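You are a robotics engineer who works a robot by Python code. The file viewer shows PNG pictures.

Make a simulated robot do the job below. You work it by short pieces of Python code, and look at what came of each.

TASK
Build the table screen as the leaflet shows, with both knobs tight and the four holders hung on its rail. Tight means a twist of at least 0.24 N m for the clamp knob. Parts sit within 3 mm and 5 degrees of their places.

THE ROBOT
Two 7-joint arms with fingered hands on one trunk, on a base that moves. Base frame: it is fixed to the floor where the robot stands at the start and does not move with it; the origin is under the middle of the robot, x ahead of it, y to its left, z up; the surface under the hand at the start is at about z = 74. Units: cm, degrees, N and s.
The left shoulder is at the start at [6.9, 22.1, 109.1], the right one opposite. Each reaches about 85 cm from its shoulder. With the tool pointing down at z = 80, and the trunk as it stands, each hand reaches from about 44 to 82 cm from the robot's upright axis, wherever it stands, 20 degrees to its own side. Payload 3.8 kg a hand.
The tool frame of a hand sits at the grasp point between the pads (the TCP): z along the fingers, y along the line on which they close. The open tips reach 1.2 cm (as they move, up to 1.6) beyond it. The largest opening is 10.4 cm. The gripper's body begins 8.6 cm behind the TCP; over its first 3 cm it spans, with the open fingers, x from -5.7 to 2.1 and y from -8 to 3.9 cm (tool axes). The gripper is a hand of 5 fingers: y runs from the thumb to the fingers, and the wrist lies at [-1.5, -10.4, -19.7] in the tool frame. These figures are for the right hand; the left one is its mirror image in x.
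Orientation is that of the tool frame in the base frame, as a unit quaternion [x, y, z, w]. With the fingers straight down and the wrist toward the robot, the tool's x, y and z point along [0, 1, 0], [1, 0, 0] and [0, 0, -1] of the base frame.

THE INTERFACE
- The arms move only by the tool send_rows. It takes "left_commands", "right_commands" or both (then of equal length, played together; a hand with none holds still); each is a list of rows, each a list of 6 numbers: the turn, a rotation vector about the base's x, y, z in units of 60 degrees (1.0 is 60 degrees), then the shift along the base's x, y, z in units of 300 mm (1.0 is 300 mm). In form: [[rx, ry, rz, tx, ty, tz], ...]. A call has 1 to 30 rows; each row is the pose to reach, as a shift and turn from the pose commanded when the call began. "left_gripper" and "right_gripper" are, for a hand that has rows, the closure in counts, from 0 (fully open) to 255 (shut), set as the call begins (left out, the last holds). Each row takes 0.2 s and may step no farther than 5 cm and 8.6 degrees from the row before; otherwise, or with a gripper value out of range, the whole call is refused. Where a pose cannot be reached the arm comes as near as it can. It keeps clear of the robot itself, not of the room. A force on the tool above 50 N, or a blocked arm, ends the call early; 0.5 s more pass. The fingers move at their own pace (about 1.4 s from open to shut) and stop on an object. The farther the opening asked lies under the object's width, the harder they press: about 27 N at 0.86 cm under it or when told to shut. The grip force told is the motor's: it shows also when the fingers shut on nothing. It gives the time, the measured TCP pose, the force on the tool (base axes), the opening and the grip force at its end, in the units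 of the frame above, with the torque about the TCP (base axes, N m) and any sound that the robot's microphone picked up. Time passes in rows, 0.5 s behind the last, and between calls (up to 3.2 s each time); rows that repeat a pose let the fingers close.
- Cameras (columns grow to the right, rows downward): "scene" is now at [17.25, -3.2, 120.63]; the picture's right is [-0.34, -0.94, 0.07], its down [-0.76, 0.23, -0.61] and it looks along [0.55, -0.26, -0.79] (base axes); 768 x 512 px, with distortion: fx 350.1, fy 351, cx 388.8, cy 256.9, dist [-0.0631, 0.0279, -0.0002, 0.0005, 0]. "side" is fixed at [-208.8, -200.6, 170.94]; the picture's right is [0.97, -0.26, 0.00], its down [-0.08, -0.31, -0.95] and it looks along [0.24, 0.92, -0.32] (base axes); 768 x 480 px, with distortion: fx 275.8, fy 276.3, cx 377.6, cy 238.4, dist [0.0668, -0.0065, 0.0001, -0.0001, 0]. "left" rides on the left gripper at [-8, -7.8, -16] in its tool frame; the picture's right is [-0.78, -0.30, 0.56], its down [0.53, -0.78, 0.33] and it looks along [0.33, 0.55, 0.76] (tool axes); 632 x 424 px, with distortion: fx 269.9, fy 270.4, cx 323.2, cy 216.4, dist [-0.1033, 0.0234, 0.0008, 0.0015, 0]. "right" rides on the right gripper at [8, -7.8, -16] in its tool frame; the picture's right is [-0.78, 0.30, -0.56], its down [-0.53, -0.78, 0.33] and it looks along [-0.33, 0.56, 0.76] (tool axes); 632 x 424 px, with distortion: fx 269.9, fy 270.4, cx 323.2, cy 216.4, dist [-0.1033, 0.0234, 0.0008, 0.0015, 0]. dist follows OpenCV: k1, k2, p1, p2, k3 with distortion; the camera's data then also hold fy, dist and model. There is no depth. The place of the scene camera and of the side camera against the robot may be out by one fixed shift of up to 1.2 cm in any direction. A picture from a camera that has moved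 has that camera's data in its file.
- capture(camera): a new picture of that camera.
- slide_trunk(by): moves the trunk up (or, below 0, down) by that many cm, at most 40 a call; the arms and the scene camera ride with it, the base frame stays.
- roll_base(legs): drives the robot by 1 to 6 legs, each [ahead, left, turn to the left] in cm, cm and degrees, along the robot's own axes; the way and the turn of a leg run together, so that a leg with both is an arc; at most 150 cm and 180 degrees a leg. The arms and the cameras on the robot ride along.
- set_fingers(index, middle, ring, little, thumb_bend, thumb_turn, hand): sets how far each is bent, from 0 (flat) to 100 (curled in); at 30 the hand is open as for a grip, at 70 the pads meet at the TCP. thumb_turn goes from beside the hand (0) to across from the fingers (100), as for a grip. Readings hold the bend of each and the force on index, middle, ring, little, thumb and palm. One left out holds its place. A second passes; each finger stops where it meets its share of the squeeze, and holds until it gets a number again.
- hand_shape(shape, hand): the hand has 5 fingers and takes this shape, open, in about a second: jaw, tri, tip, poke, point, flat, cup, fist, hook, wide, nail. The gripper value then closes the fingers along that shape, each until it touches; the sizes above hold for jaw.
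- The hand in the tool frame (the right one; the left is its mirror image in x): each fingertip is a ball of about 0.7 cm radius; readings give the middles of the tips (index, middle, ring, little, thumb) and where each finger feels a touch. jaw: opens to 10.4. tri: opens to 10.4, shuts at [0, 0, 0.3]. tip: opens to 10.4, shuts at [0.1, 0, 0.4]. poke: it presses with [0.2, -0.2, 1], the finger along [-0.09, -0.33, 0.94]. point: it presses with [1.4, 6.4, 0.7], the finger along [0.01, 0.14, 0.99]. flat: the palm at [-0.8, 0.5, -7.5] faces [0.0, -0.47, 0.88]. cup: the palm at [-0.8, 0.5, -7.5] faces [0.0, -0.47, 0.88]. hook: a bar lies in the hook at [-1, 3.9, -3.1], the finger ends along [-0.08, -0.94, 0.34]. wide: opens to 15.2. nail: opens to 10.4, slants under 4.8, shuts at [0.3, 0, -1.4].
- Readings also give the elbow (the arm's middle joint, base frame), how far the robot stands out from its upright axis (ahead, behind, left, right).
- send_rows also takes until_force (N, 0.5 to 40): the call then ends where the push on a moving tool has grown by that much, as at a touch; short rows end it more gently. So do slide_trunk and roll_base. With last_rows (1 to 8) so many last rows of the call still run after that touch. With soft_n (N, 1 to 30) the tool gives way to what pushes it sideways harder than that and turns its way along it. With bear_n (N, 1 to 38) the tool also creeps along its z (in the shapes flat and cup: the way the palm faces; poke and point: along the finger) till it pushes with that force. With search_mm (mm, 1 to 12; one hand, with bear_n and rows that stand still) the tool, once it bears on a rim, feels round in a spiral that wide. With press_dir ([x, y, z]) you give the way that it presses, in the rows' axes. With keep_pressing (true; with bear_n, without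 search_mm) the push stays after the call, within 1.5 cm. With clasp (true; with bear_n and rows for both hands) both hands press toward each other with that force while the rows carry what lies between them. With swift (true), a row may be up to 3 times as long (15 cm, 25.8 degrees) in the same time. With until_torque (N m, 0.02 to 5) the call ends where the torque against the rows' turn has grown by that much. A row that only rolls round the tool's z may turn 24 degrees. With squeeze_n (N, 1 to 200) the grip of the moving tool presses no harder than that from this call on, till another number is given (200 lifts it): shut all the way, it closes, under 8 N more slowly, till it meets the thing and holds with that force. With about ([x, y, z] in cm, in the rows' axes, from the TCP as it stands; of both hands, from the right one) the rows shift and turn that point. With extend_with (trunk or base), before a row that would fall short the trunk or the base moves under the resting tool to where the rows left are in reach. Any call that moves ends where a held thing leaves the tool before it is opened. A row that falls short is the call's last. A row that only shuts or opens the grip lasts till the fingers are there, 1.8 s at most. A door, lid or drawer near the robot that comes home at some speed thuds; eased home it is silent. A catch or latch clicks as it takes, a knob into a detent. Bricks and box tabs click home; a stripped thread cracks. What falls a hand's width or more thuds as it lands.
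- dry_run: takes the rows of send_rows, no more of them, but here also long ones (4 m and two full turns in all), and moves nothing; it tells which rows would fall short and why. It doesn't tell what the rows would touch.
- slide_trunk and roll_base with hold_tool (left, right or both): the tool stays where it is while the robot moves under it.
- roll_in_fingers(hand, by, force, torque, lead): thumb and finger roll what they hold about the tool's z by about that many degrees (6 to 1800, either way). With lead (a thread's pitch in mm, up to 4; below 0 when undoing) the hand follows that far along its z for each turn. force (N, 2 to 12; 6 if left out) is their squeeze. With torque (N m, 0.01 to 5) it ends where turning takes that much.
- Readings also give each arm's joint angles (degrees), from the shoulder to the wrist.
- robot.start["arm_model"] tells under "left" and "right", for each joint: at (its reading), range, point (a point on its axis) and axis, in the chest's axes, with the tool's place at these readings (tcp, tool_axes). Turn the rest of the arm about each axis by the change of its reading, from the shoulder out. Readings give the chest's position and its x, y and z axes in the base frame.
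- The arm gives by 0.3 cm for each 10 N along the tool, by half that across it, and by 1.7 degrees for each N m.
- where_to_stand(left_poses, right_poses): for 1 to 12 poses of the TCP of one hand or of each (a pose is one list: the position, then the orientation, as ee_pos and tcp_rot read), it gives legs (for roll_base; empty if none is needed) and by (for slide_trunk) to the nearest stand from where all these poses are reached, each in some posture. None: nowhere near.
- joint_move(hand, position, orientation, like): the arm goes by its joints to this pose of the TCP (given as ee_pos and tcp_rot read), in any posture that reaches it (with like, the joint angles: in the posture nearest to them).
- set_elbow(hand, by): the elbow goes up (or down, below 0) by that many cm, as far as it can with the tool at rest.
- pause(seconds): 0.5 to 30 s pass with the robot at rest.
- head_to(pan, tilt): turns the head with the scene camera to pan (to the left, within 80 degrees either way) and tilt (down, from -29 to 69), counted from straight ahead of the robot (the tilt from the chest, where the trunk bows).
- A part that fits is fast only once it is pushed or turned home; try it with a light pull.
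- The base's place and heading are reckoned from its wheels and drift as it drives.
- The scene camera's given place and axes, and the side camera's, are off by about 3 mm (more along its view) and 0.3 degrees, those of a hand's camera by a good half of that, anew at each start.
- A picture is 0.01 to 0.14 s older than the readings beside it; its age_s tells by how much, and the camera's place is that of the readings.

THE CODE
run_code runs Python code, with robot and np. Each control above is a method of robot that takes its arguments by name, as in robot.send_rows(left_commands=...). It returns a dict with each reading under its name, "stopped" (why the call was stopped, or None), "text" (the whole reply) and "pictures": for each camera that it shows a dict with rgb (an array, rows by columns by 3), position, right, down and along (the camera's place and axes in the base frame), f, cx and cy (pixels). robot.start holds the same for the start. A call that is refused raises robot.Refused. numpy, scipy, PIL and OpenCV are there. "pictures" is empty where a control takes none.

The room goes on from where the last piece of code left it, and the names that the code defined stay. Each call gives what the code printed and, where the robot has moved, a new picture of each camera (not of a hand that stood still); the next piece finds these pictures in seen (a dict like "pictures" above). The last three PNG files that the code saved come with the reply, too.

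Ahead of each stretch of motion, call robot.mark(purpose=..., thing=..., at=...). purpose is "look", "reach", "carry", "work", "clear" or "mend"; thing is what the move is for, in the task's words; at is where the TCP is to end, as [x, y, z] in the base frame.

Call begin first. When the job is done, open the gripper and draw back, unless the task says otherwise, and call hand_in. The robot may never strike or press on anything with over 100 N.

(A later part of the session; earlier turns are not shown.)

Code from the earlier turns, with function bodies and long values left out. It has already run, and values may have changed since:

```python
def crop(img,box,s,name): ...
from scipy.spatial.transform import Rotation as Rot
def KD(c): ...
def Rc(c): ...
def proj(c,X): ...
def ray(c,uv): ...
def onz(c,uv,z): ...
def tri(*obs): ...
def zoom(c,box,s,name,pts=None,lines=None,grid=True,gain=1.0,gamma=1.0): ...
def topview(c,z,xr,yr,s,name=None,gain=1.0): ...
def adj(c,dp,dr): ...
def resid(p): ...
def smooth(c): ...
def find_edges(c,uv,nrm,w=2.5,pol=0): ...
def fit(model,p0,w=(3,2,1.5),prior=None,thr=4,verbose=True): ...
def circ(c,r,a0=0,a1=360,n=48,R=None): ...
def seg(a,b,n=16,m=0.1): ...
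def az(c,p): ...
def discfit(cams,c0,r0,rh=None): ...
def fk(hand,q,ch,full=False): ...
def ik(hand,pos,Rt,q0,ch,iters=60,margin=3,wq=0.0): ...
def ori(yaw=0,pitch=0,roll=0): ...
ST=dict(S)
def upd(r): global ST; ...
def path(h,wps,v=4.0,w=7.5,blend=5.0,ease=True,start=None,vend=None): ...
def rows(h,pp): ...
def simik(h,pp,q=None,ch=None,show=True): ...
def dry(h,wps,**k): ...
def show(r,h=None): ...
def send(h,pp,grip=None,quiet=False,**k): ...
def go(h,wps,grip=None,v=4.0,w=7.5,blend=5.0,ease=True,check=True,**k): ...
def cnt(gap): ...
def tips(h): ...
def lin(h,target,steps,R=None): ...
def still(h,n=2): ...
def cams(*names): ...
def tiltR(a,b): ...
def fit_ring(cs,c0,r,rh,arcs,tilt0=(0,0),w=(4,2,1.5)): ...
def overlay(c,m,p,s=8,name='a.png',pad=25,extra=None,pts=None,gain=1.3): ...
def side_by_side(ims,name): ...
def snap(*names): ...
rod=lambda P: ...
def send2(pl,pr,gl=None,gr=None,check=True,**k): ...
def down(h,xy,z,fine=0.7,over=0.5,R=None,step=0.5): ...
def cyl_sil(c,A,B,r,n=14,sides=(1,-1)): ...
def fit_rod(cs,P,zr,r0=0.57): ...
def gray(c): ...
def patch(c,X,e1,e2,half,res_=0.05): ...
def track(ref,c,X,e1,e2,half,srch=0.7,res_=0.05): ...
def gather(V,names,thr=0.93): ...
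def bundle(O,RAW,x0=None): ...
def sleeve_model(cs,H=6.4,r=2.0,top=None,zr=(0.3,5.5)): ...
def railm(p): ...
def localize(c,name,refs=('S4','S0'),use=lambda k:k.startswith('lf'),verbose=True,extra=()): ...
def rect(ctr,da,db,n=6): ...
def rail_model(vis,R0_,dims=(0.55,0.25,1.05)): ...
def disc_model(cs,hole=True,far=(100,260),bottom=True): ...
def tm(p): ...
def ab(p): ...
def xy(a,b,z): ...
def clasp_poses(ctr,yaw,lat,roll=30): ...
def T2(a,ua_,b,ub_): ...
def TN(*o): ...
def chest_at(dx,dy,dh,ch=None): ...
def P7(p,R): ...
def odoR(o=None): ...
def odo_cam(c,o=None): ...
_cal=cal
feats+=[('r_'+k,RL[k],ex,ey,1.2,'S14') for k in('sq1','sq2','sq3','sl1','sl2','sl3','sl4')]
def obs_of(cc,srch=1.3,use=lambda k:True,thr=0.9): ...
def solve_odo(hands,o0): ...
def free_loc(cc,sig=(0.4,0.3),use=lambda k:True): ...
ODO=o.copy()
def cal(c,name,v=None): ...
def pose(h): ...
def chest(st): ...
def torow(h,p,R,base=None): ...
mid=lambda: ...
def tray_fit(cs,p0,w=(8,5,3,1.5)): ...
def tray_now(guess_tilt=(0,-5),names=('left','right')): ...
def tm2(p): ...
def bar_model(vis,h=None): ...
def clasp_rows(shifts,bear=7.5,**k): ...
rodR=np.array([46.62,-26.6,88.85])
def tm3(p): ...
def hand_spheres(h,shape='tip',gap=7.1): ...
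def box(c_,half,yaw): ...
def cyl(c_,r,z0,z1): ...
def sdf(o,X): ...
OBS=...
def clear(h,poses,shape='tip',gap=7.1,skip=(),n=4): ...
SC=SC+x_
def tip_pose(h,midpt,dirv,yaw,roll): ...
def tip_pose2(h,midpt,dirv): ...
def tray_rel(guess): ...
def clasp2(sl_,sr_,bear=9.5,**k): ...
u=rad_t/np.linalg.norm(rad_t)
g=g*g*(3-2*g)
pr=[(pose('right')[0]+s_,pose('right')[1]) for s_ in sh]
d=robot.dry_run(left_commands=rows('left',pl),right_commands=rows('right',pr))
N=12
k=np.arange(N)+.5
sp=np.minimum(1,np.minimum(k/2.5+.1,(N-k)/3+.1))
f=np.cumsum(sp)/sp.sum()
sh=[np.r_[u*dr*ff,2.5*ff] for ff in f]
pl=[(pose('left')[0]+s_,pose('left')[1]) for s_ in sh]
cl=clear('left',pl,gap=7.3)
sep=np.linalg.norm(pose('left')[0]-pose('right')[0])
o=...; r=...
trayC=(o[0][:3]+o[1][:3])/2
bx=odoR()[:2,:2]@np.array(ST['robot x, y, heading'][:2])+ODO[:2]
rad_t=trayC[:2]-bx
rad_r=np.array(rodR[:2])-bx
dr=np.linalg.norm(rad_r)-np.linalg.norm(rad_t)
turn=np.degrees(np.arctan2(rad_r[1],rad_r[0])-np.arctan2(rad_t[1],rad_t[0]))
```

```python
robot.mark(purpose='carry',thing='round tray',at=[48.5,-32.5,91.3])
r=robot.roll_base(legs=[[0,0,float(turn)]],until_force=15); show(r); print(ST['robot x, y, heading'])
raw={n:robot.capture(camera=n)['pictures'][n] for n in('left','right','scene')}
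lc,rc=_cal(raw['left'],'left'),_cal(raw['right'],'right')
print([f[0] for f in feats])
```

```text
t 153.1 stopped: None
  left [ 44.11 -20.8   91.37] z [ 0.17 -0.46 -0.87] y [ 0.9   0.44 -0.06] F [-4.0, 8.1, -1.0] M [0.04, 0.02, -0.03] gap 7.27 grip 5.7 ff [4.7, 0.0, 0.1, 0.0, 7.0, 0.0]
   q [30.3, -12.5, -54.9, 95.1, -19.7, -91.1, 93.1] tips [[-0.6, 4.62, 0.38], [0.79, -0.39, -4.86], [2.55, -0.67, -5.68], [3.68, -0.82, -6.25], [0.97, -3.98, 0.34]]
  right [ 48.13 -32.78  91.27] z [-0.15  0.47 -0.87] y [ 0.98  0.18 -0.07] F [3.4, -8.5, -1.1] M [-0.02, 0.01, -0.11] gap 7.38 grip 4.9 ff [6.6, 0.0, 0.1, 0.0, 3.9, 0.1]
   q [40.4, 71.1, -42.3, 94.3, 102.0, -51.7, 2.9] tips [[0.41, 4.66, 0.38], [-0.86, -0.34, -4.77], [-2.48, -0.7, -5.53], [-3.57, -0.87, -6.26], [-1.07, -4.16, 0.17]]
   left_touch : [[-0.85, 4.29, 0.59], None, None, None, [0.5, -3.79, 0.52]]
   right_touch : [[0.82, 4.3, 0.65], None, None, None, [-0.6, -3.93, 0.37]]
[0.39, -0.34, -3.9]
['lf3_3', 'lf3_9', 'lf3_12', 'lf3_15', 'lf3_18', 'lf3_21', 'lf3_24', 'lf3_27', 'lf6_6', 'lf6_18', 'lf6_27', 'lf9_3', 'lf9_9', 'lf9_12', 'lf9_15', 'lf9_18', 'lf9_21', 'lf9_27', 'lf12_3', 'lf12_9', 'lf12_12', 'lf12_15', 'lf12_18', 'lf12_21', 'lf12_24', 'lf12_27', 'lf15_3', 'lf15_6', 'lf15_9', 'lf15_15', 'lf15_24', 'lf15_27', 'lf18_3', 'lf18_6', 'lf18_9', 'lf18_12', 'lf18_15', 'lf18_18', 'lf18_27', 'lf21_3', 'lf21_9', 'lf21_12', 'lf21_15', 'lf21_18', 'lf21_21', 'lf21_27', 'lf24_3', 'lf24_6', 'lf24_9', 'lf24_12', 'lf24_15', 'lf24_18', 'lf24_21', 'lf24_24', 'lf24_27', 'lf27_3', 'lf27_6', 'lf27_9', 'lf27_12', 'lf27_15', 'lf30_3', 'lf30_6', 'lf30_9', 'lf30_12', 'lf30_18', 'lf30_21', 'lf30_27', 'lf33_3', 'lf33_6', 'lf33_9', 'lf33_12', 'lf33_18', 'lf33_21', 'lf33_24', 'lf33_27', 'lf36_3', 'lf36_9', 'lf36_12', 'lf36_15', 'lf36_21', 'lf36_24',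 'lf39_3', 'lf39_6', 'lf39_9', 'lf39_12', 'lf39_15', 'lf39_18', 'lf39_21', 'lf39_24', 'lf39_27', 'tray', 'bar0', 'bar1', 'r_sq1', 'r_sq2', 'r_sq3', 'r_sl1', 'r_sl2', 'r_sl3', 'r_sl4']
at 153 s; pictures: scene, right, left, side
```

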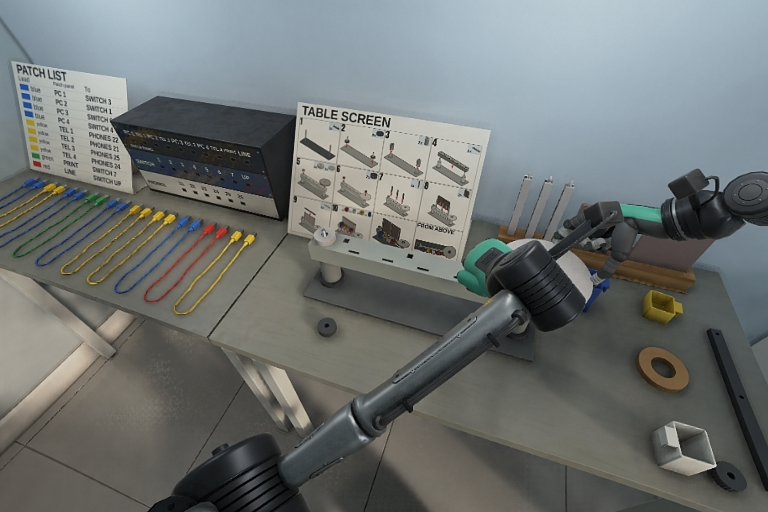

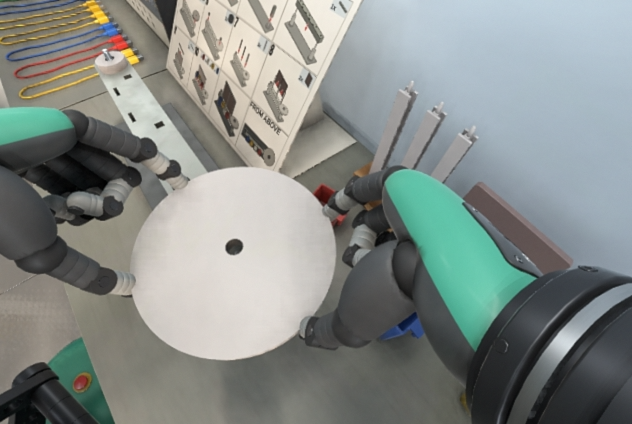

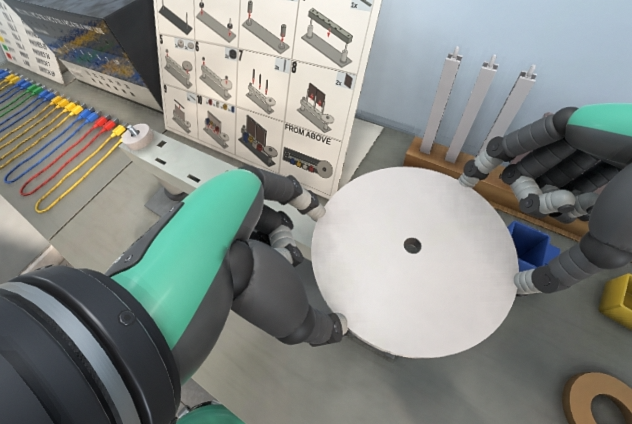

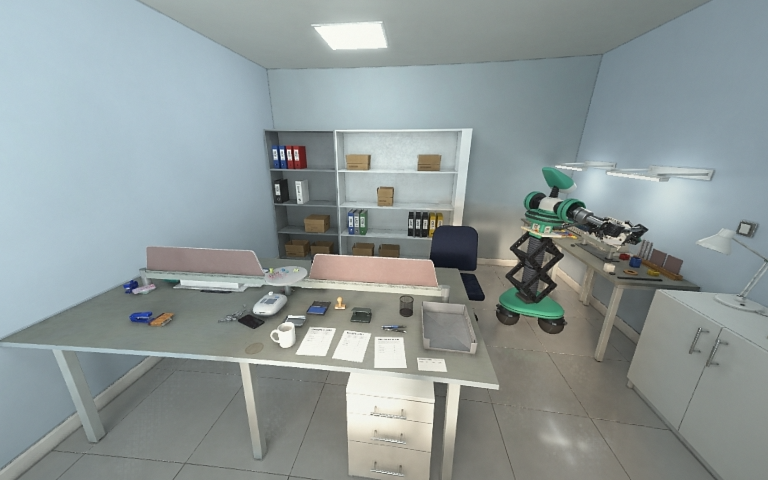

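```python
feats[:]=[f for f in feats if f[0]!='tray']
print('old ODO',ODO,'SC',SC)
ODO=solve_odo([lc,rc],ODO)
l,c=cal(raw['left'],'left'),cal(raw['right'],'right')
l2,xl=free_loc(l); c2,xr=free_loc(c)
def tray_in(cc,h,guess):
    y0=np.degrees(np.arctan2(*pose(h)[1][[1,0],1]))
    mm=lambda p:[(cc,circ(p[:3],0.63,n=20,R=tiltR(p[3],p[4]))),(cc,circ(p[:3],7.5,y0-45,y0+45,40,tiltR(p[3],p[4]))),(cc,circ(p[:3],7.5,y0+70,y0+110,20,tiltR(p[3],p[4]))),(cc,circ(p[:3],7.5,y0-110,y0-70,20,tiltR(p[3],p[4]))),(cc,circ(p[:3],7.5,y0+150,y0+210,20,tiltR(p[3],p[4])))]
    return fit(mm,guess,w=(7,4,2,1.5))
g0=np.r_[(pose('left')[0]+pose('right')[0])/2+[0.25,-0.05,-0.1],0,0]
for cc,h in((l,'left'),(c,'right'),(l2,'left'),(c2,'right')): q=tray_in(cc,h,g0)
ims=[]
for cc in(l2,c2):
    u_,v_=proj(cc,q[:3])[0].astype(int)
    ims.append(zoom(cc,(u_-25,v_-20,u_+25,v_+30),10,None,lines=[proj(cc,circ([*rodR[:2],88.85],0.39))],gain=2.5,gamma=0.8))
side_by_side(ims,'a.png')
print(rodR)
```

```text
old ODO [-0.15 -0.09 -0.05] SC [ 0.04 -0.13 -0.01  0.09 -0.09 -0.03]
[68, 49]
odo [-0.01 -0.1  -0.14] [np.float64(0.21), np.float64(0.21)]
free_loc 68 [ 0.02 -0.05 -0.01  0.    0.01  0.06] 0.11
free_loc 49 [-0.01  0.04 -0.07  0.04 -0.09 -0.01] 0.12
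fit [ 46.42 -26.82  91.2   -0.35  -0.5 ] n 119 med 0.11
fit [ 46.42 -26.95  91.21  -0.24  -0.44] n 120 med 0.12
fit [ 46.43 -26.86  91.19  -0.35  -0.5 ] n 119 med 0.11
fit [ 46.44 -26.9   91.15  -0.21  -0.53] n 120 med 0.12
[ 46.62 -26.6   88.85]
at 153 s; pictures: a.png
```

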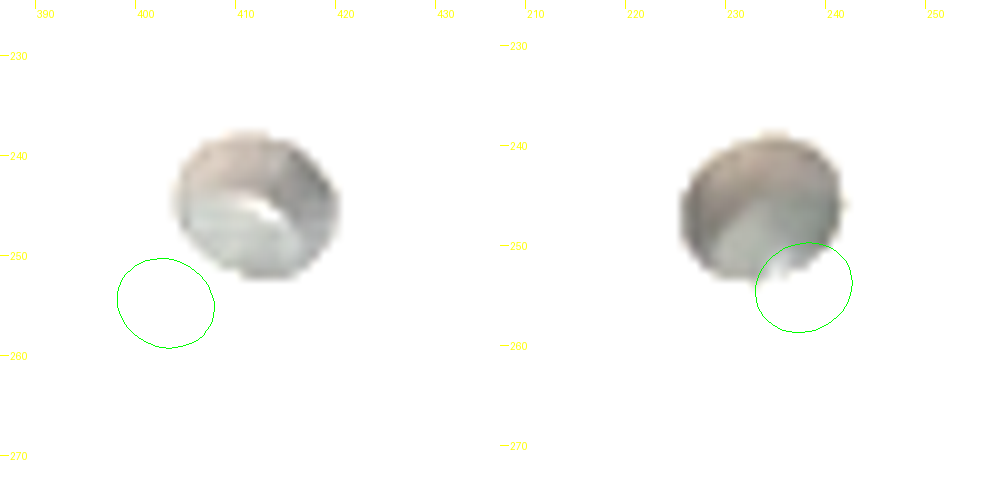

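```python
robot.mark(purpose='carry',thing='round tray',at=[48.3,-32.5,87.8])
dxy=np.array([0.16,0.24])
sh=[np.r_[dxy*a_,z_] for a_,z_ in((0.3,-0.1),(0.7,-0.35),(1,-0.6),(1,-0.85),(1,-0.95))]
r=clasp2(sh,sh,9.5)
def tray_now():
    l,c=snap('left','right'); l2,_=free_loc(l); c2,_=free_loc(c)
    g0=np.r_[(pose('left')[0]+pose('right')[0])/2+[0.25,-0.05,-0.1],0,0]
    qs=[tray_in(cc,h,g0) for cc,h in((l2,'left'),(c2,'right'))]
    q=np.mean(qs,0); ims=[]
    for cc in(l2,c2):
        u_,v_=proj(cc,q[:3])[0].astype(int)
        ims.append(zoom(cc,(u_-25,v_-20,u_+25,v_+30),10,None,lines=[proj(cc,circ([*rodR[:2],88.85],0.39))],gain=1.2,gamma=0.8))
    side_by_side(ims,'a.png'); print('tray',q,'off',np.array(rodR[:2])-q[:2]); return q,l2,c2
q,l2,c2=tray_now()
```

```text
t 154.4 stopped: None
  left [ 44.47 -20.69  90.51] z [ 0.17 -0.47 -0.87] y [ 0.9   0.43 -0.06] F [-4.4, 8.2, -0.1] M [0.01, 0.03, -0.05] gap 7.25 grip 5.6 ff [4.1, 0.0, 0.1, 0.1, 7.1, 0.1]
   q [29.7, -11.8, -54.9, 94.8, -19.7, -89.9, 93.4] tips [[-0.6, 4.62, 0.38], [0.79, -0.39, -4.86], [2.55, -0.67, -5.68], [3.68, -0.82, -6.25], [0.97, -3.98, 0.34]]
  right [ 48.37 -32.85  90.32] z [-0.15  0.47 -0.87] y [ 0.98  0.18 -0.07] F [3.9, -7.8, -0.4] M [-0.04, 0.02, -0.15] gap 7.38 grip 5.0 ff [6.5, 0.0, 0.1, 0.1, 3.5, 0.0]
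   q [40.0, 70.2, -42.7, 93.6, 101.4, -51.0, 2.5] tips [[0.41, 4.66, 0.38], [-0.86, -0.34, -4.77], [-2.48, -0.7, -5.53], [-3.57, -0.87, -6.26], [-1.04, -4.17, 0.23]]
   left_touch : [[-0.93, 4.31, 0.66], None, None, None, [0.49, -3.81, 0.48]]
   right_touch : [[0.82, 4.36, 0.59], None, None, None, [-0.43, -3.9, 0.38]]
   left joints allow a turn about the tool's z of : [110.0, 0.0]
   right joints allow a turn about the tool's z of : [160.0, -90.0]
free_loc 67 [-0.03  0.03  0.07  0.03  0.03  0.12] 0.09
free_loc 46 [ 0.17  0.16  0.08 -0.04 -0.11  0.1 ] 0.12
fit [ 46.66 -26.59  90.33  -0.11  -0.42] n 119 med 0.11
fit [ 46.66 -26.59  90.32  -0.01  -0.45] n 118 med 0.11
tray [ 46.66 -26.59  90.33  -0.06  -0.43] off [-0.04 -0.01]
at 154 s; pictures: scene, right, left, side, a.png
```

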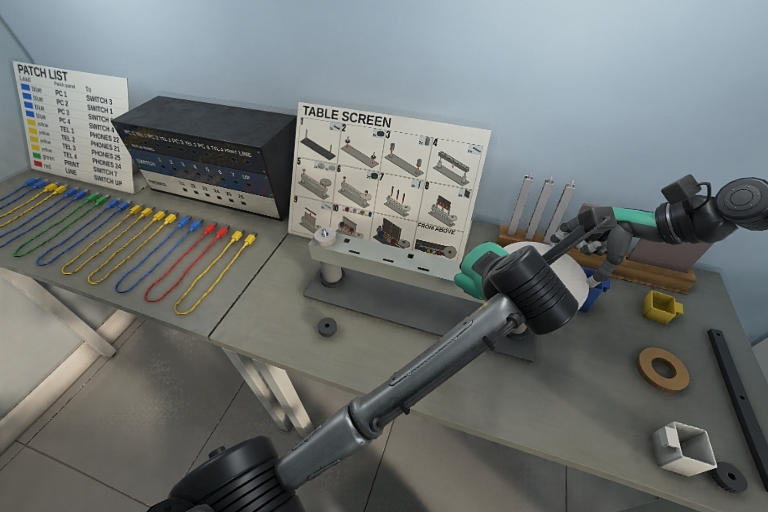

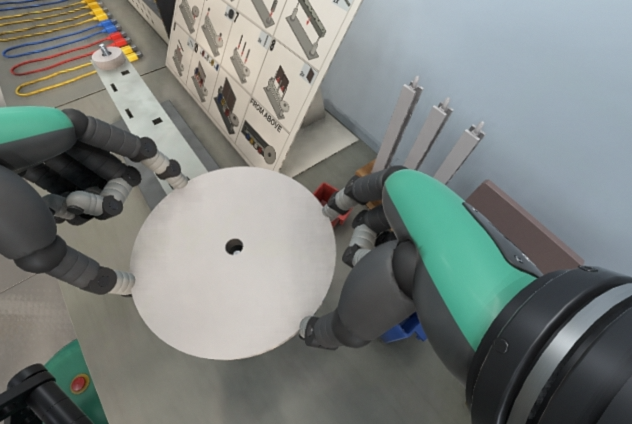

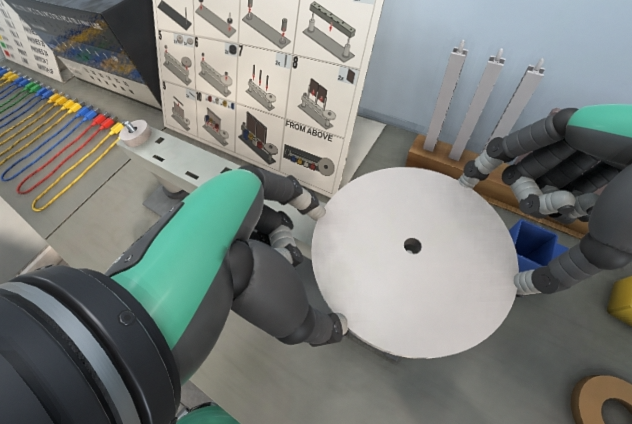

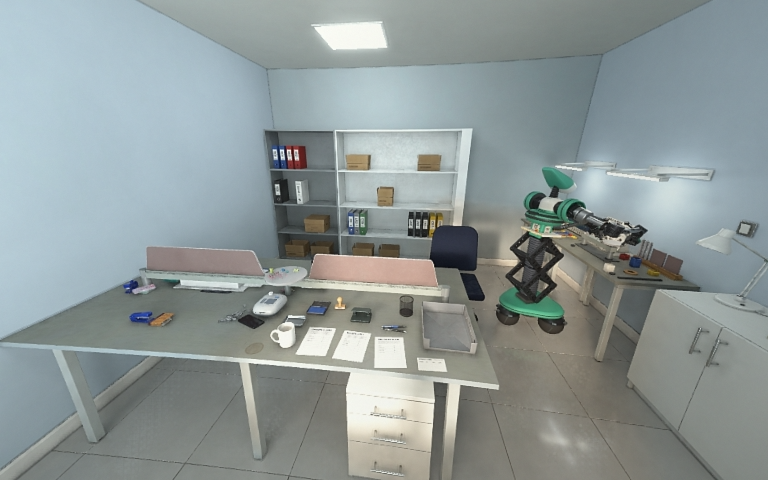

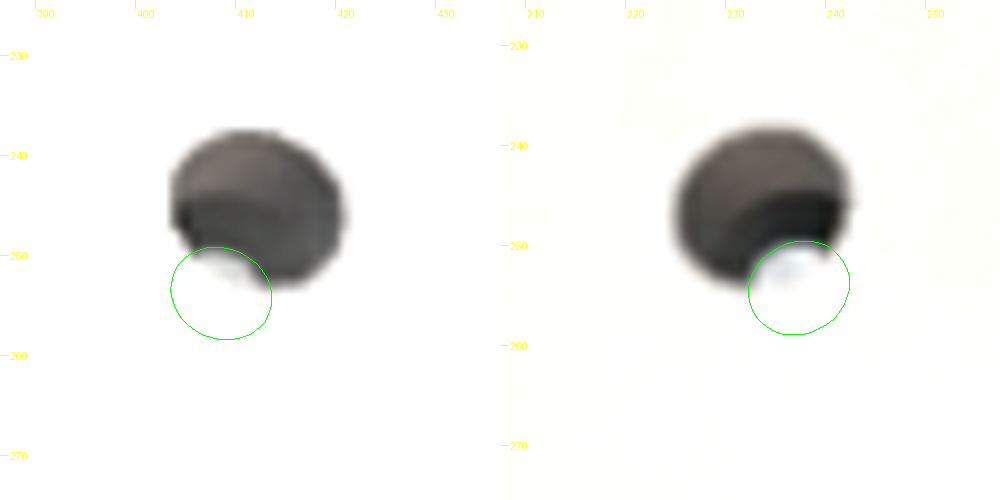

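```python
zs=[-0.15,-0.4,-0.7,-1.0,-1.3,-1.6,-1.85,-2.1,-2.3,-2.5,-2.65,-2.75]
sh=[np.r_[0,0,z_] for z_ in zs]
r=clasp2(sh,sh,9.0)
q,l2,c2=tray_now()
```

```text
t 157.0 stopped: None
  left [ 44.56 -20.6   87.88] z [ 0.17 -0.47 -0.87] y [ 0.9   0.43 -0.05] F [-4.5, 7.6, 1.8] M [0.0, 0.01, -0.06] gap 7.24 grip 5.2 ff [4.0, 0.0, 0.1, 0.0, 6.9, 0.1]
   q [27.9, -10.6, -55.6, 92.7, -20.6, -86.1, 95.1] tips [[-0.6, 4.62, 0.38], [0.79, -0.39, -4.86], [2.55, -0.67, -5.68], [3.68, -0.82, -6.25], [0.97, -3.98, 0.34]]
  right [ 48.3  -32.76  87.7 ] z [-0.15  0.47 -0.87] y [ 0.98  0.18 -0.07] F [3.8, -8.1, 0.3] M [0.0, 0.02, -0.11] gap 7.39 grip 4.5 ff [6.4, 0.1, 0.1, 0.1, 3.7, 0.0]
   q [38.0, 68.4, -43.2, 91.4, 101.1, -49.0, -0.1] tips [[0.41, 4.66, 0.38], [-0.86, -0.34, -4.77], [-2.48, -0.7, -5.53], [-3.57, -0.87, -6.26], [-1.04, -4.17, 0.23]]
   left_touch : [[-0.93, 4.3, 0.65], None, None, None, [0.41, -3.75, 0.44]]
   right_touch : [[0.82, 4.24, 0.67], None, None, None, [-0.53, -4.0, 0.37]]
   left joints allow a turn about the tool's z of : [220.0, 0.0]
   right joints allow a turn about the tool's z of : [160.0, -90.0]
free_loc 59 [ 0.15  0.01 -0.03  0.04  0.07  0.2 ] 0.09
free_loc 41 [ 0.04  0.09 -0.01 -0.01  0.02  0.11] 0.12
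fit [ 46.64 -26.62  87.69  -0.03  -0.58] n 116 med 0.12
fit [ 46.62 -26.62  87.7    0.08  -0.48] n 117 med 0.11
tray [ 46.63 -26.62  87.7    0.02  -0.53] off [-0.01  0.02]
at 157 s; pictures: scene, right, left, side, a.png
```

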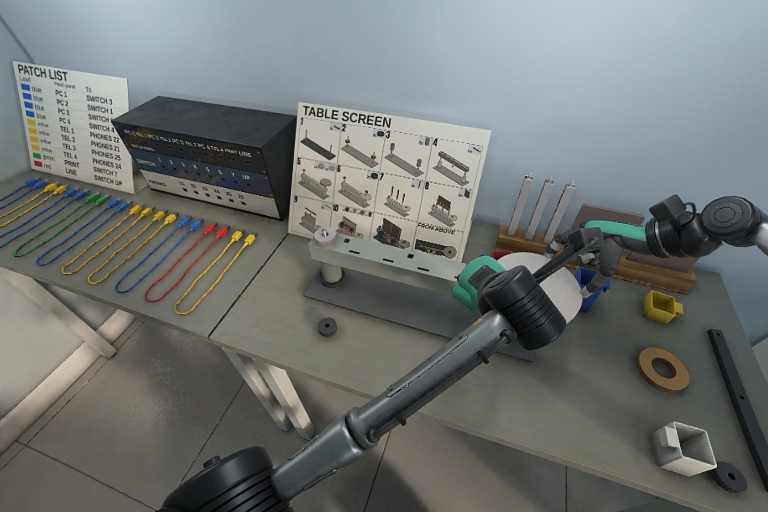

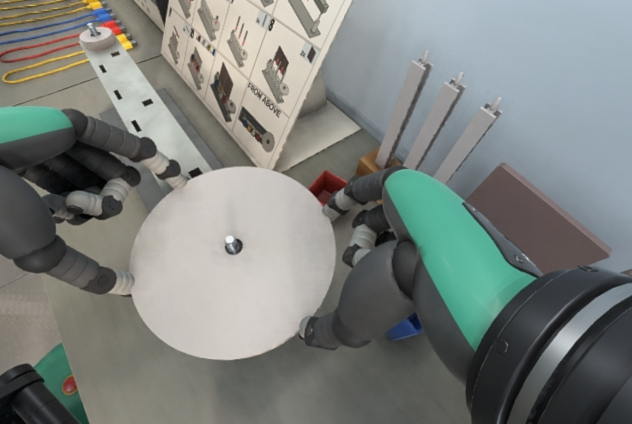

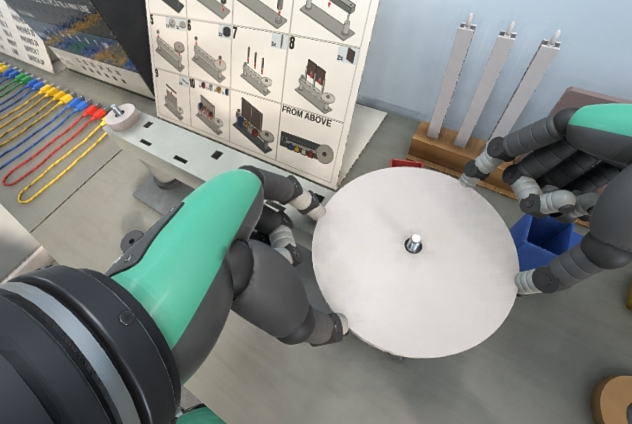

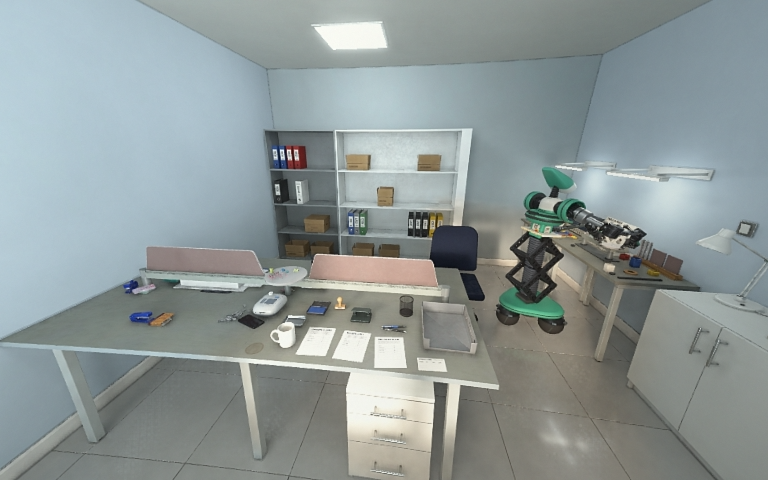

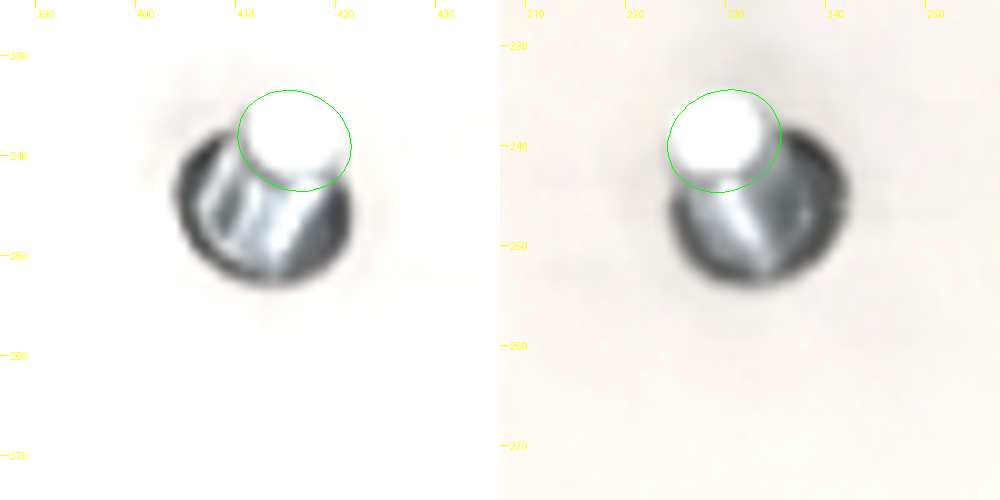

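```python
OBS['tray']=cyl(rodR,7.5,86.5,87.7)
print({k:(v[0],np.round(v[1],1),np.round(v[2],1)) for k,v in OBS.items()})
sc,=snap('scene'); sc2,x=free_loc(sc); SC=SC+x
sc,=snap('scene')
kL,mL=fit_ring([sc2],[48.7,8.85,75.7],1.77,0.43,[[(0,360)]]); kR,mR=fit_ring([sc2],[20.04,-49.96,75.7],1.77,0.43,[[(0,360)]])
side_by_side([overlay(sc2,mL,kL,name=None),overlay(sc2,mR,kR,name=None)],'a.png')
uu=pose('left')[0]-pose('right')[0]; uu[2]=0; uu/=np.linalg.norm(uu)
RLk=ori(0); RRk=ori(-28)
pl=path('left',[(pose('left')[0]+uu*2.5+[0,0,0.8],None),(pose('left')[0]+uu*6+[-1,0,4.5],None),([46,4,89],RLk),([48.7,8.85,84],RLk),([48.7,8.85,80.5],RLk)],v=3.6,w=6.5,blend=4)
pr=path('right',[(pose('right')[0]-uu*2.5+[0,0,0.8],None),(pose('right')[0]-uu*6+[-2,0,4.5],None),([23,-49.5,90],RRk),([20.04,-49.96,85],RRk),([20.04,-49.96,81],RRk)],v=3.6,w=6.5,blend=4)
print(len(pl),len(pr),clear('left',pl,skip=('tray',)),clear('right',pr,skip=('tray',)),clear('left',pl[3:],n=1),clear('right',pr[3:],n=1))
for y in(-15,-22,-28,-35,-45): print(y,clear('right',[(np.array([20.04,-49.96,z]),ori(y)) for z in(75.5,77,79)],gap=6,skip=('table','knobR'),n=3))
simik('left',pl); simik('right',pr)
n=max(len(pl),len(pr)); d=robot.dry_run(left_commands=rows('left',pl+[pl[-1]]*(n-len(pl))),right_commands=rows('right',pr+[pr[-1]]*(n-len(pr)))); print(d['text'][:300])
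```

```text
{'rail': ('box', array([53.8, -9.1, 84.5]), array([ 2.3, 21.5,  2. ])), 'plate': ('box', array([53.8, -9.1, 74.4]), array([ 5.7, 23.1,  0.4])), 'slR': ('cyl', array([ 46.6, -26.6]), np.int64(2)), 'padR': ('cyl', array([ 46.6, -26.6]), np.float64(2.7)), 'studR': ('cyl', array([ 46.6, -26.6]), np.float64(0.6)), 'slL': ('cyl', array([61.2,  8.5]), np.int64(2)), 'rack': ('box', array([ 63.1, -48.6,  75.9]), array([ 2.3, 20.4,  2. ])), 'wall': ('box', array([ 86.7, -36.4, 100. ]), array([ 10., 100.,  60.])), 'bar': ('box', array([ 30.6, -60.4,  74.6]), array([13.6,  0.9,  0.6])), 'knobR': ('cyl', array([ 20., -50.]), np.float64(1.8)), 'leaflet': ('box', array([76.1, -1.3, 87.3]), array([21.4, 15.3,  0.2])), 'red': ('box', array([ 61.4, -27.9,  76.1]), array([2.2, 2.4, 2.1])), 'red_hook': ('box', array([ 61.2, -30.6,  77.1]), array([0.6, 1.3, 1.1])), 'blue': ('box', array([ 52.4, -41.7,  77.7]), array([2.2, 2.4, 3.8])), 'blue_hook': ('box', array([ 51.2, -44.3,  80.4]), array([0.6, 1.3, 1.1])), 'yellow': ('box', array([ 48.7, -56.8,  75.7]), array([2.2, 2.4, 1.7])), 'yellow_hook': ('box', array([ 47.2, -59.2,  76.3]), array([0.6, 1.3, 1.1])), 'white': ('box', array([ 23.5, -44.1,  76.9]), array([2.2, 2.4, 2.9])), 'white_hook': ('box', array([ 24.5, -41.5,  78.7]), array([0.6, 1.3, 1.1])), 'post1': ('box', array([ 69.6, -32. ,  85.9]), array([0.6, 0.8, 8.2])), 'post2': ('box', array([ 68. , -35.7,  85.9]), array([0.6, 0.8, 8.2])), 'post3': ('box', array([ 66.5, -39.4,  85.9]), array([0.6, 0.8, 8.2])), 'panA': ('box', array([ 63.1, -48.3,  83.5]), array([0.4, 5.9, 5.8])), 'panB': ('box', array([ 58.1, -60.6,  83.5]), array([0.4, 5.9, 5.8])), 'tray': ('cyl', array([ 46.6, -26.6]), np.float64(7.5))}
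free_loc 86 [-0.04  0.15 -0.08 -0.12  0.1   0.24] 0.07
fit [ 46.99   8.44  78.12   2.41 -24.88] n 78 med 0.13
fit [ 20.12 -50.54  74.92   0.73  -1.63] n 83 med 0.11
14 15 [('rail', (0.8, 9)), ('slL', (4.4, 3)), ('plate', (4.9, 9)), ('studR', (6.7, 40))] [('white', (4.0, 9)), ('knobR', (4.8, 40)), ('rail', (5.1, 40)), ('bar', (6.7, 9))] [('rail', (3.2, 3))] [('white', (4.0, 9))]
-15 [('white', (2.5, 3)), ('bar', (4.0, 26)), ('white_hook', (6.8, 2))]
-22 [('white', (3.0, 2)), ('bar', (3.9, 26)), ('white_hook', (7.3, 2))]
-28 [('white', (3.4, 2)), ('bar', (3.9, 26)), ('white_hook', (7.7, 47))]
-35 [('white', (3.1, 47)), ('bar', (3.9, 26)), ('white_hook', (7.2, 47))]
-45 [('white', (2.5, 47)), ('bar', (3.2, 8)), ('white_hook', (6.6, 47))]
left q [ 22.  30. -40. 111.   7. -78.  49.] elbow [16. 34. 95.] err 0.01 0.0 worst 0.02
right q [  68.  123. -115.  130.    7.  -26.   89.] elbow [-12. -48. 125.] err 0.0 0.0 worst 0.02
every row is in reach
left fingertips at the last pose, as now bent (base frame): [[53.2, 8.2, 80.0], [48.1, 9.6, 85.3], [47.8, 11.3, 86.1], [47.7, 12.5, 86.7], [44.6, 9.7, 80.1]]
right fingertips at the last pose, as now bent (base frame): [[24.4, -51.0, 80.4], [19.4, -50.0, 85.5], [18.4, -51.3, 86
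at 157 s; pictures: scene, side, a.png
```

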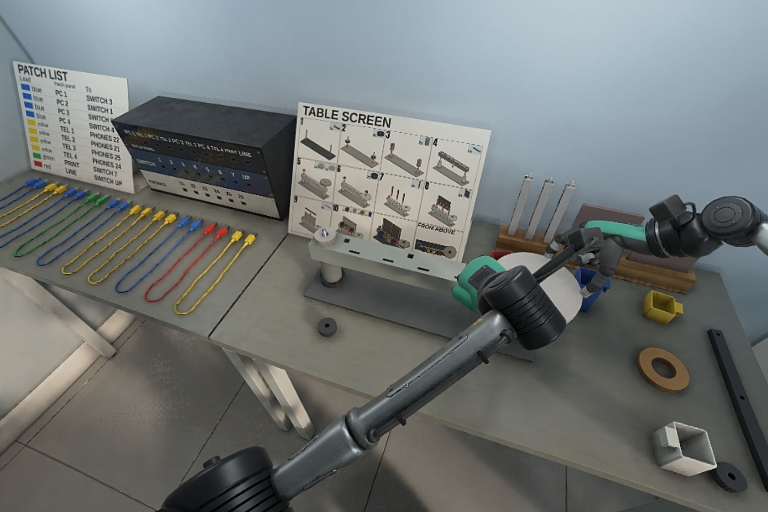

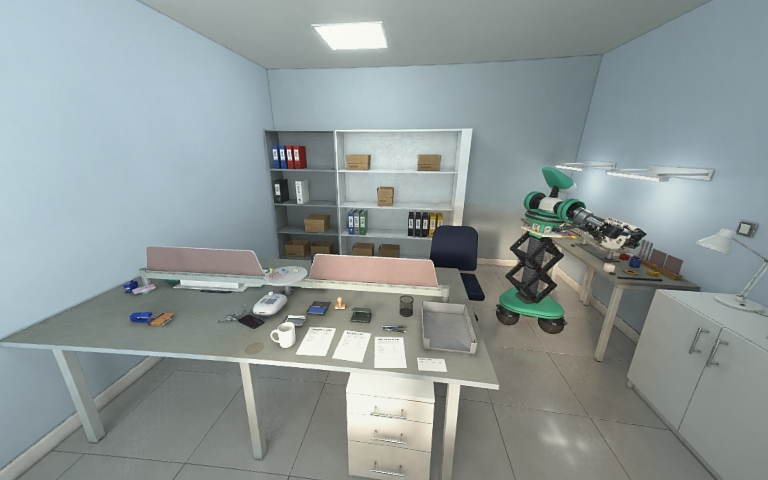

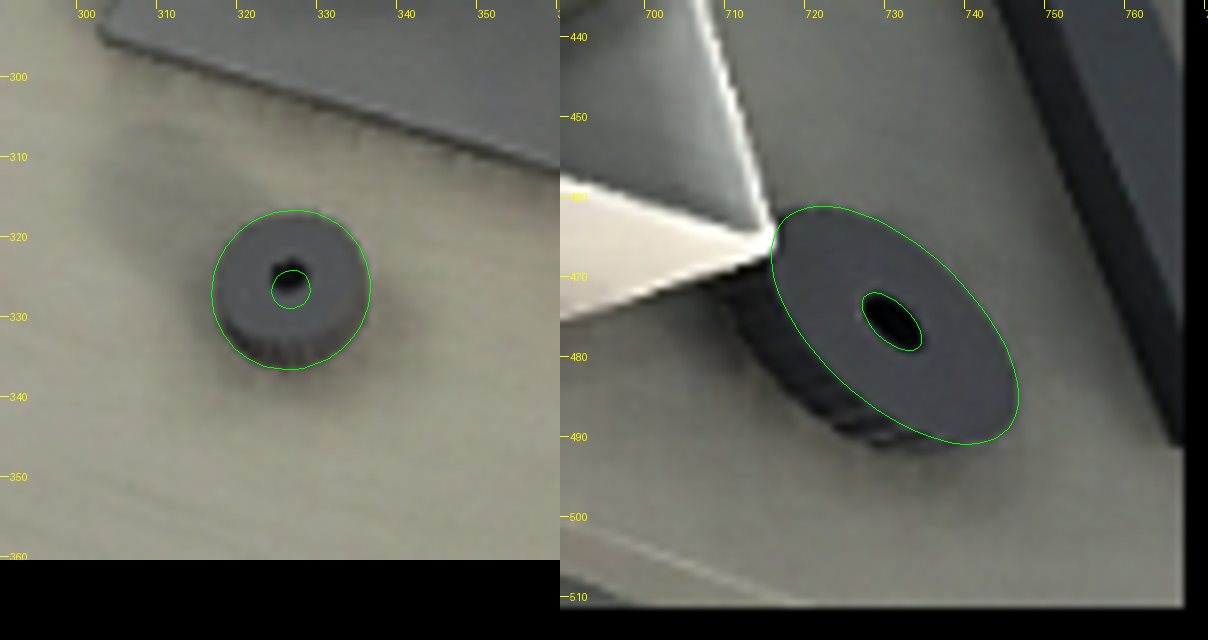

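```python
robot.mark(purpose='clear',thing='round tray',at=[float(v) for v in pose('right')[0]-uu*4+[0,0,2.5]])
pl=path('left',[(pose('left')[0]+uu*2.5+[0,0,0.6],None),(pose('left')[0]+uu*4+[0,0,3],None)],v=1.8,blend=2)
pr=path('right',[(pose('right')[0]-uu*2.5+[0,0,0.6],None),(pose('right')[0]-uu*4+[0,0,3],None)],v=1.8,blend=2)
r=send2(pl,pr)
robot.mark(purpose='reach',thing='knobs',at=[20.04,-49.96,75.5])
pl=path('left',[([45.5,3,91],RLk),([48.7,8.85,85],RLk),([48.7,8.85,80.5],RLk)],v=3.6,w=6.5,blend=4)
pr=path('right',[([23,-49,90.5],RRk),([20.04,-49.96,85],RRk),([20.04,-49.96,80.5],RRk)],v=3.6,w=6.5,blend=4)
print(clear('left',pl,n=2),clear('right',pr,n=2))
r=send2(pl,pr,gl=cnt(6),gr=cnt(6))
l,c,sc=snap('left','right','scene')
kL,mL=fit_ring([l],[48.7,8.85,75.7],1.77,0.43,[[(0,360)]]); kR,mR=fit_ring([c],[20.04,-49.96,75.7],1.77,0.43,[[(0,360)]])
side_by_side([overlay(l,mL,kL,name=None),overlay(c,mR,kR,name=None)],'a.png')
```

```text
t 158.0 stopped: stopped in row 4 (left hand): the held thing left the tool; the commanded pose is now the measured one
  left [ 43.77 -18.99  88.29] z [ 0.18 -0.47 -0.87] y [ 0.9   0.43 -0.05] F [-0.9, 0.2, -0.4] M [0.0, -0.03, -0.01] gap 6.37 grip 0.0 ff [0.1, 0.0, 0.0, 0.1, 0.0, 0.1]
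   q [30.6, -5.2, -58.6, 97.8, -15.9, -89.0, 98.3] tips [[-0.69, 4.34, 0.39], [0.79, -0.39, -4.86], [2.55, -0.67, -5.68], [3.68, -0.82, -6.25], [0.11, -3.45, 0.35]]
  right [ 48.71 -34.36  88.13] z [-0.16  0.47 -0.87] y [ 0.98  0.19 -0.07] F [-0.3, -0.3, -0.3] M [0.01, -0.01, -0.04] gap 6.95 grip 0.0 ff [0.0, 0.0, 0.0, 0.0, 0.1, 0.0]
   q [38.7, 67.8, -42.3, 88.1, 103.4, -51.4, -3.6] tips [[0.66, 4.3, 0.35], [-0.86, -0.34, -4.77], [-2.48, -0.7, -5.53], [-3.57, -0.87, -6.26], [-0.57, -3.94, 0.26]]
   left joints allow a turn about the tool's z of : [240.0, -10.0]
   right joints allow a turn about the tool's z of : [160.0, -80.0]
   stopped in row 4 (left hand) : the held thing left the tool; the commanded pose is now the measured one
  err L [ 0.39 -2.21 -2.59] R [-0.77  2.22 -2.57]
[('rail', (1.0, 9)), ('tray', (1.5, 40))] [('tray', (0.5, 9)), ('white', (4.0, 9))]
t 161.0 stopped: None
  left [48.75  8.68 80.6 ] z [-0.   -0.01 -1.  ] y [ 1.  0. -0.] F [-0.7, 0.0, 0.4] M [0.03, 0.0, 0.01] gap 6.05 grip 0.0 ff [0.0, 0.1, 0.0, 0.1, 0.1, 0.0]
   q [29.0, 35.4, -47.7, 111.0, 11.3, -77.4, 56.2] tips [[-0.07, 3.74, 0.42], [0.83, -0.39, -4.84], [2.47, -0.71, -5.61], [3.72, -0.85, -6.21], [-0.05, -3.85, 0.25]]
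  right [ 20.18 -50.13  80.47] z [ 0.  0. -1.] y [ 0.88 -0.47  0.  ] F [-0.4, 0.3, -0.1] M [-0.04, 0.01, -0.01] gap 6.21 grip 0.1 ff [0.0, 0.1, 0.0, 0.1, 0.0, 0.0]
   q [67.2, 121.6, -115.0, 129.2, 5.4, -25.3, 91.1] tips [[-0.05, 3.72, 0.39], [-0.86, -0.34, -4.77], [-2.42, -0.72, -5.44], [-3.71, -0.83, -6.09], [-0.05, -3.76, 0.28]]
   left joints allow a turn about the tool's z of : [220.0, -80.0]
   right joints allow a turn about the tool's z of : [120.0, -320.0]
  err L [ 0.05 -0.17  0.1 ] R [ 0.14 -0.17 -0.03]
fit [48.86  8.59 76.16 -0.08 -0.5 ] n 78 med 0.12
fit [ 19.95 -50.18  75.24   0.27  -2.43] n 84 med 0.14
at 161 s; pictures: scene, right, left, side, a.png
```

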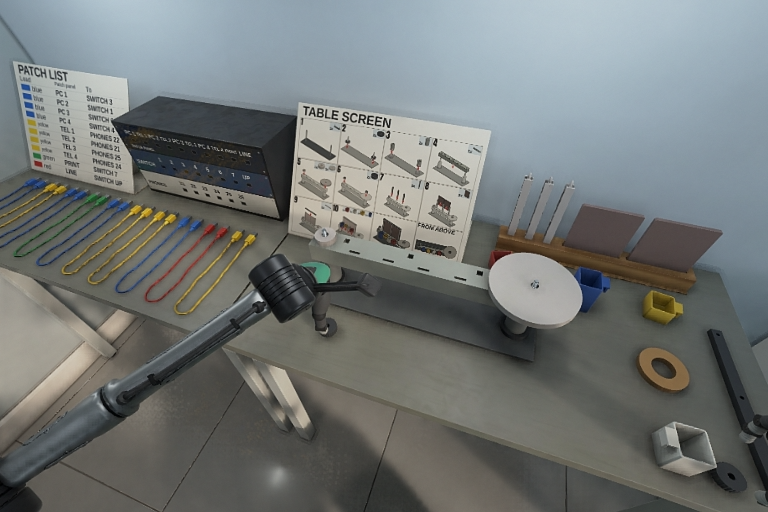

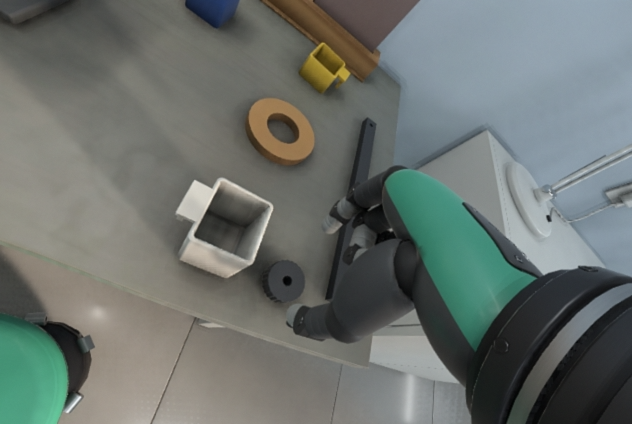

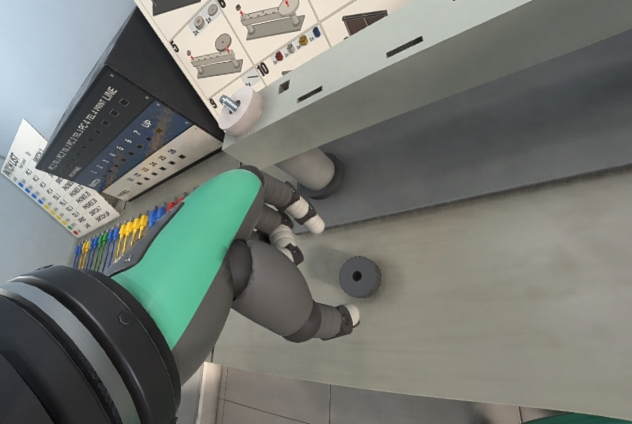

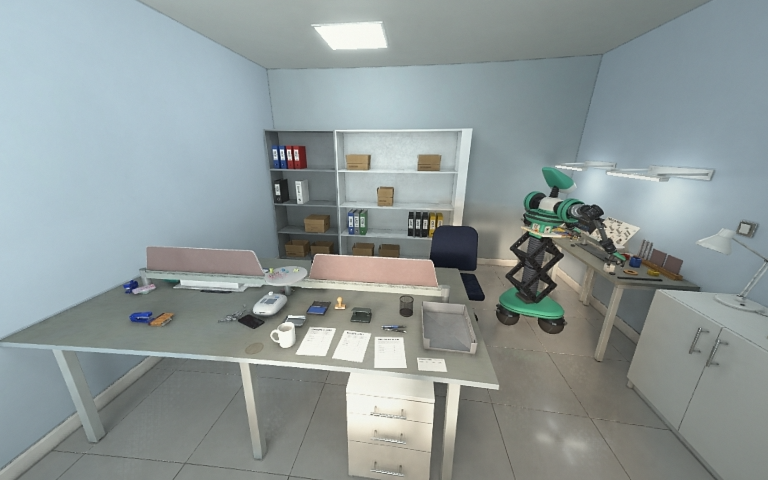

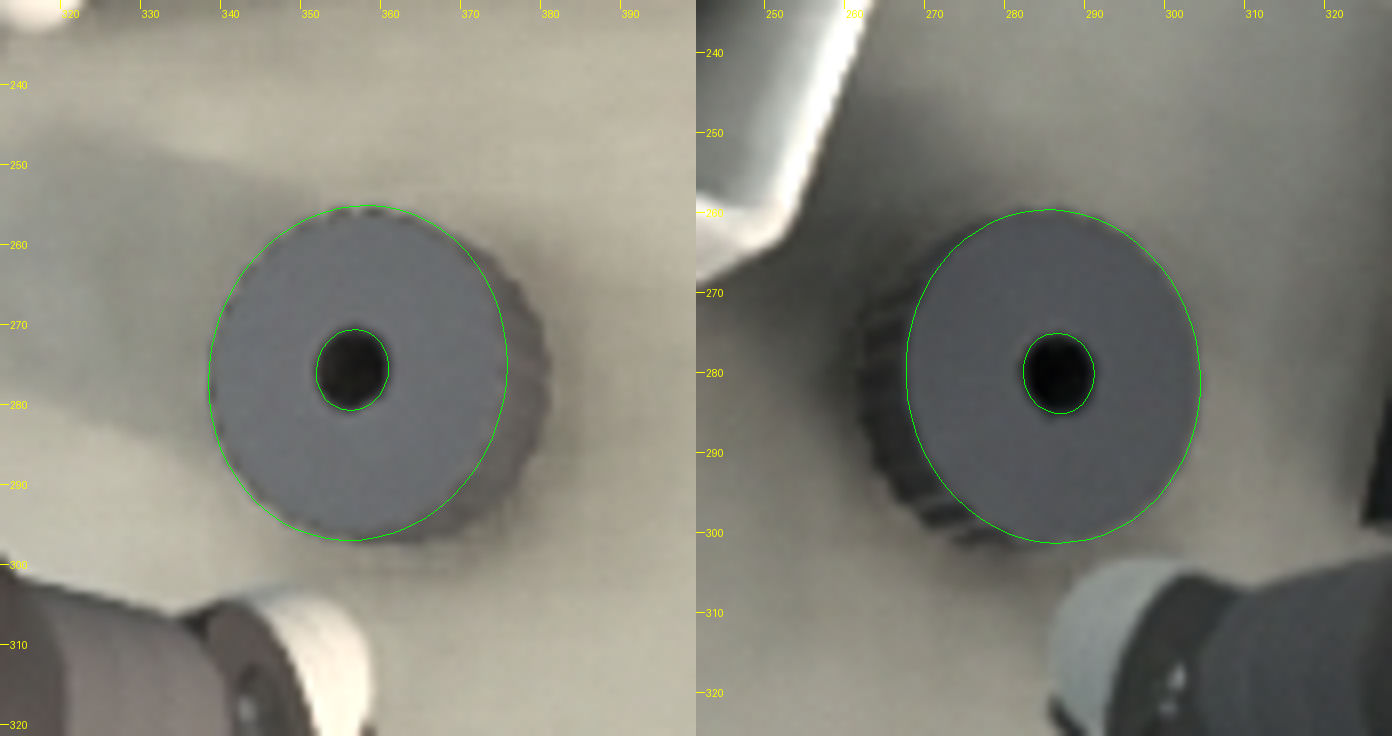

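```python
kLp=onz(l,proj(l,kL[:3])[0],75.7); kRp=onz(c,proj(c,kR[:3])[0],75.7); print(kLp,kRp)
def aim(h,tgt,f=0.75):
    p=pose(h)[0]; return p[:2]+(np.array(tgt[:2])-p[:2])*f
aL=aim('left',kLp[:2]-[0.05,0]); aR=aim('right',kRp[:2]-[0.04,-0.02])
pl=path('left',[([*aL,78.5],RLk),([*aL,75.48],RLk)],v=1.6,blend=1)
pr=path('right',[([*aR,78.5],RRk),([*aR,75.48],RRk)],v=1.6,blend=1)
r=send2(pl,pr)
assert r['stopped'] is None
eL=pose('left')[0]-kLp; eR=pose('right')[0]-kRp; print(eL,eR)
if np.linalg.norm(eL[:2])<0.35 and np.linalg.norm(eR[:2])<0.35:
    r=send2(still('left',2),still('right',2),gl=255,gr=255,squeeze_n=8,check=False)
```

```text
[49.03  8.77 75.7 ] [ 19.89 -49.94  75.7 ]
t 162.6 stopped: None
  left [49.07  8.93 75.41] z [-0.  0. -1.] y [ 1. -0. -0.] F [0.1, -0.5, 0.3] M [0.04, 0.0, -0.03] gap 6.05 grip 0.0 ff [0.0, 0.1, 0.1, 0.0, 0.0, 0.0]
   q [26.4, 33.6, -49.7, 103.8, 7.1, -70.1, 57.2] tips [[-0.07, 3.74, 0.42], [0.83, -0.39, -4.84], [2.47, -0.71, -5.61], [3.72, -0.85, -6.21], [-0.05, -3.85, 0.25]]
  right [ 19.77 -49.75  75.34] z [ 0. -0. -1.] y [ 0.88 -0.47  0.  ] F [-0.3, -0.3, 0.7] M [0.03, 0.0, 0.03] gap 6.21 grip 0.0 ff [0.1, 0.1, 0.0, 0.0, 0.1, 0.0]
   q [78.2, 115.6, -130.3, 122.5, -7.0, -26.6, 100.1] tips [[-0.05, 3.72, 0.39], [-0.86, -0.34, -4.77], [-2.42, -0.72, -5.44], [-3.71, -0.83, -6.09], [-0.05, -3.76, 0.28]]
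   left joints allow a turn about the tool's z of : [210.0, -110.0]
   right joints allow a turn about the tool's z of : [110.0, -310.0]
  err L [ 0.15  0.19 -0.07] R [-0.16  0.23 -0.14]
[ 0.04  0.16 -0.29] [-0.12  0.2  -0.36]
t 164.9 stopped: None
  left [49.08  8.93 75.42] z [ 0.  0. -1.] y [ 1. -0.  0.] F [0.3, 0.1, -0.5] M [0.04, 0.03, 0.0] gap 3.02 grip 7.9 ff [6.9, 0.0, 0.0, 0.0, 7.0, 0.0]
   q [26.4, 33.6, -49.6, 103.8, 7.1, -70.1, 57.3] tips [[0.02, 2.0, 0.39], [0.8, -0.43, -5.57], [2.38, -0.73, -6.31], [3.58, -0.8, -6.83], [0.0, -2.51, 0.31]]
  right [ 19.79 -49.75  75.32] z [ 0. -0. -1.] y [ 0.88 -0.47  0.  ] F [-0.6, 0.3, 0.7] M [-0.02, 0.03, 0.01] gap 2.98 grip 7.7 ff [7.2, 0.0, 0.1, 0.0, 7.2, 0.0]
   q [78.2, 115.5, -130.4, 122.5, -7.0, -26.6, 100.1] tips [[0.12, 1.94, 0.37], [-0.86, -0.38, -5.45], [-2.37, -0.73, -6.21], [-3.59, -0.77, -6.67], [-0.01, -2.58, 0.32]]
   left_mean force : [0.03, -0.09, -0.17]
   left_touch : [[-0.13, 1.57, 0.39], None, None, None, [0.19, -1.93, 0.34]]
   right_mean force : [-0.1, -0.02, 0.04]
   right_touch : [[0.24, 1.49, 0.42], None, None, None, [-0.07, -2.0, 0.29]]
   left joints allow a turn about the tool's z of : [210.0, -110.0]
   right joints allow a turn about the tool's z of : [110.0, -310.0]
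  err L [ 0.01 -0.    0.01] R [ 0.02 -0.   -0.02]
at 165 s; pictures: scene, right, left, side
```

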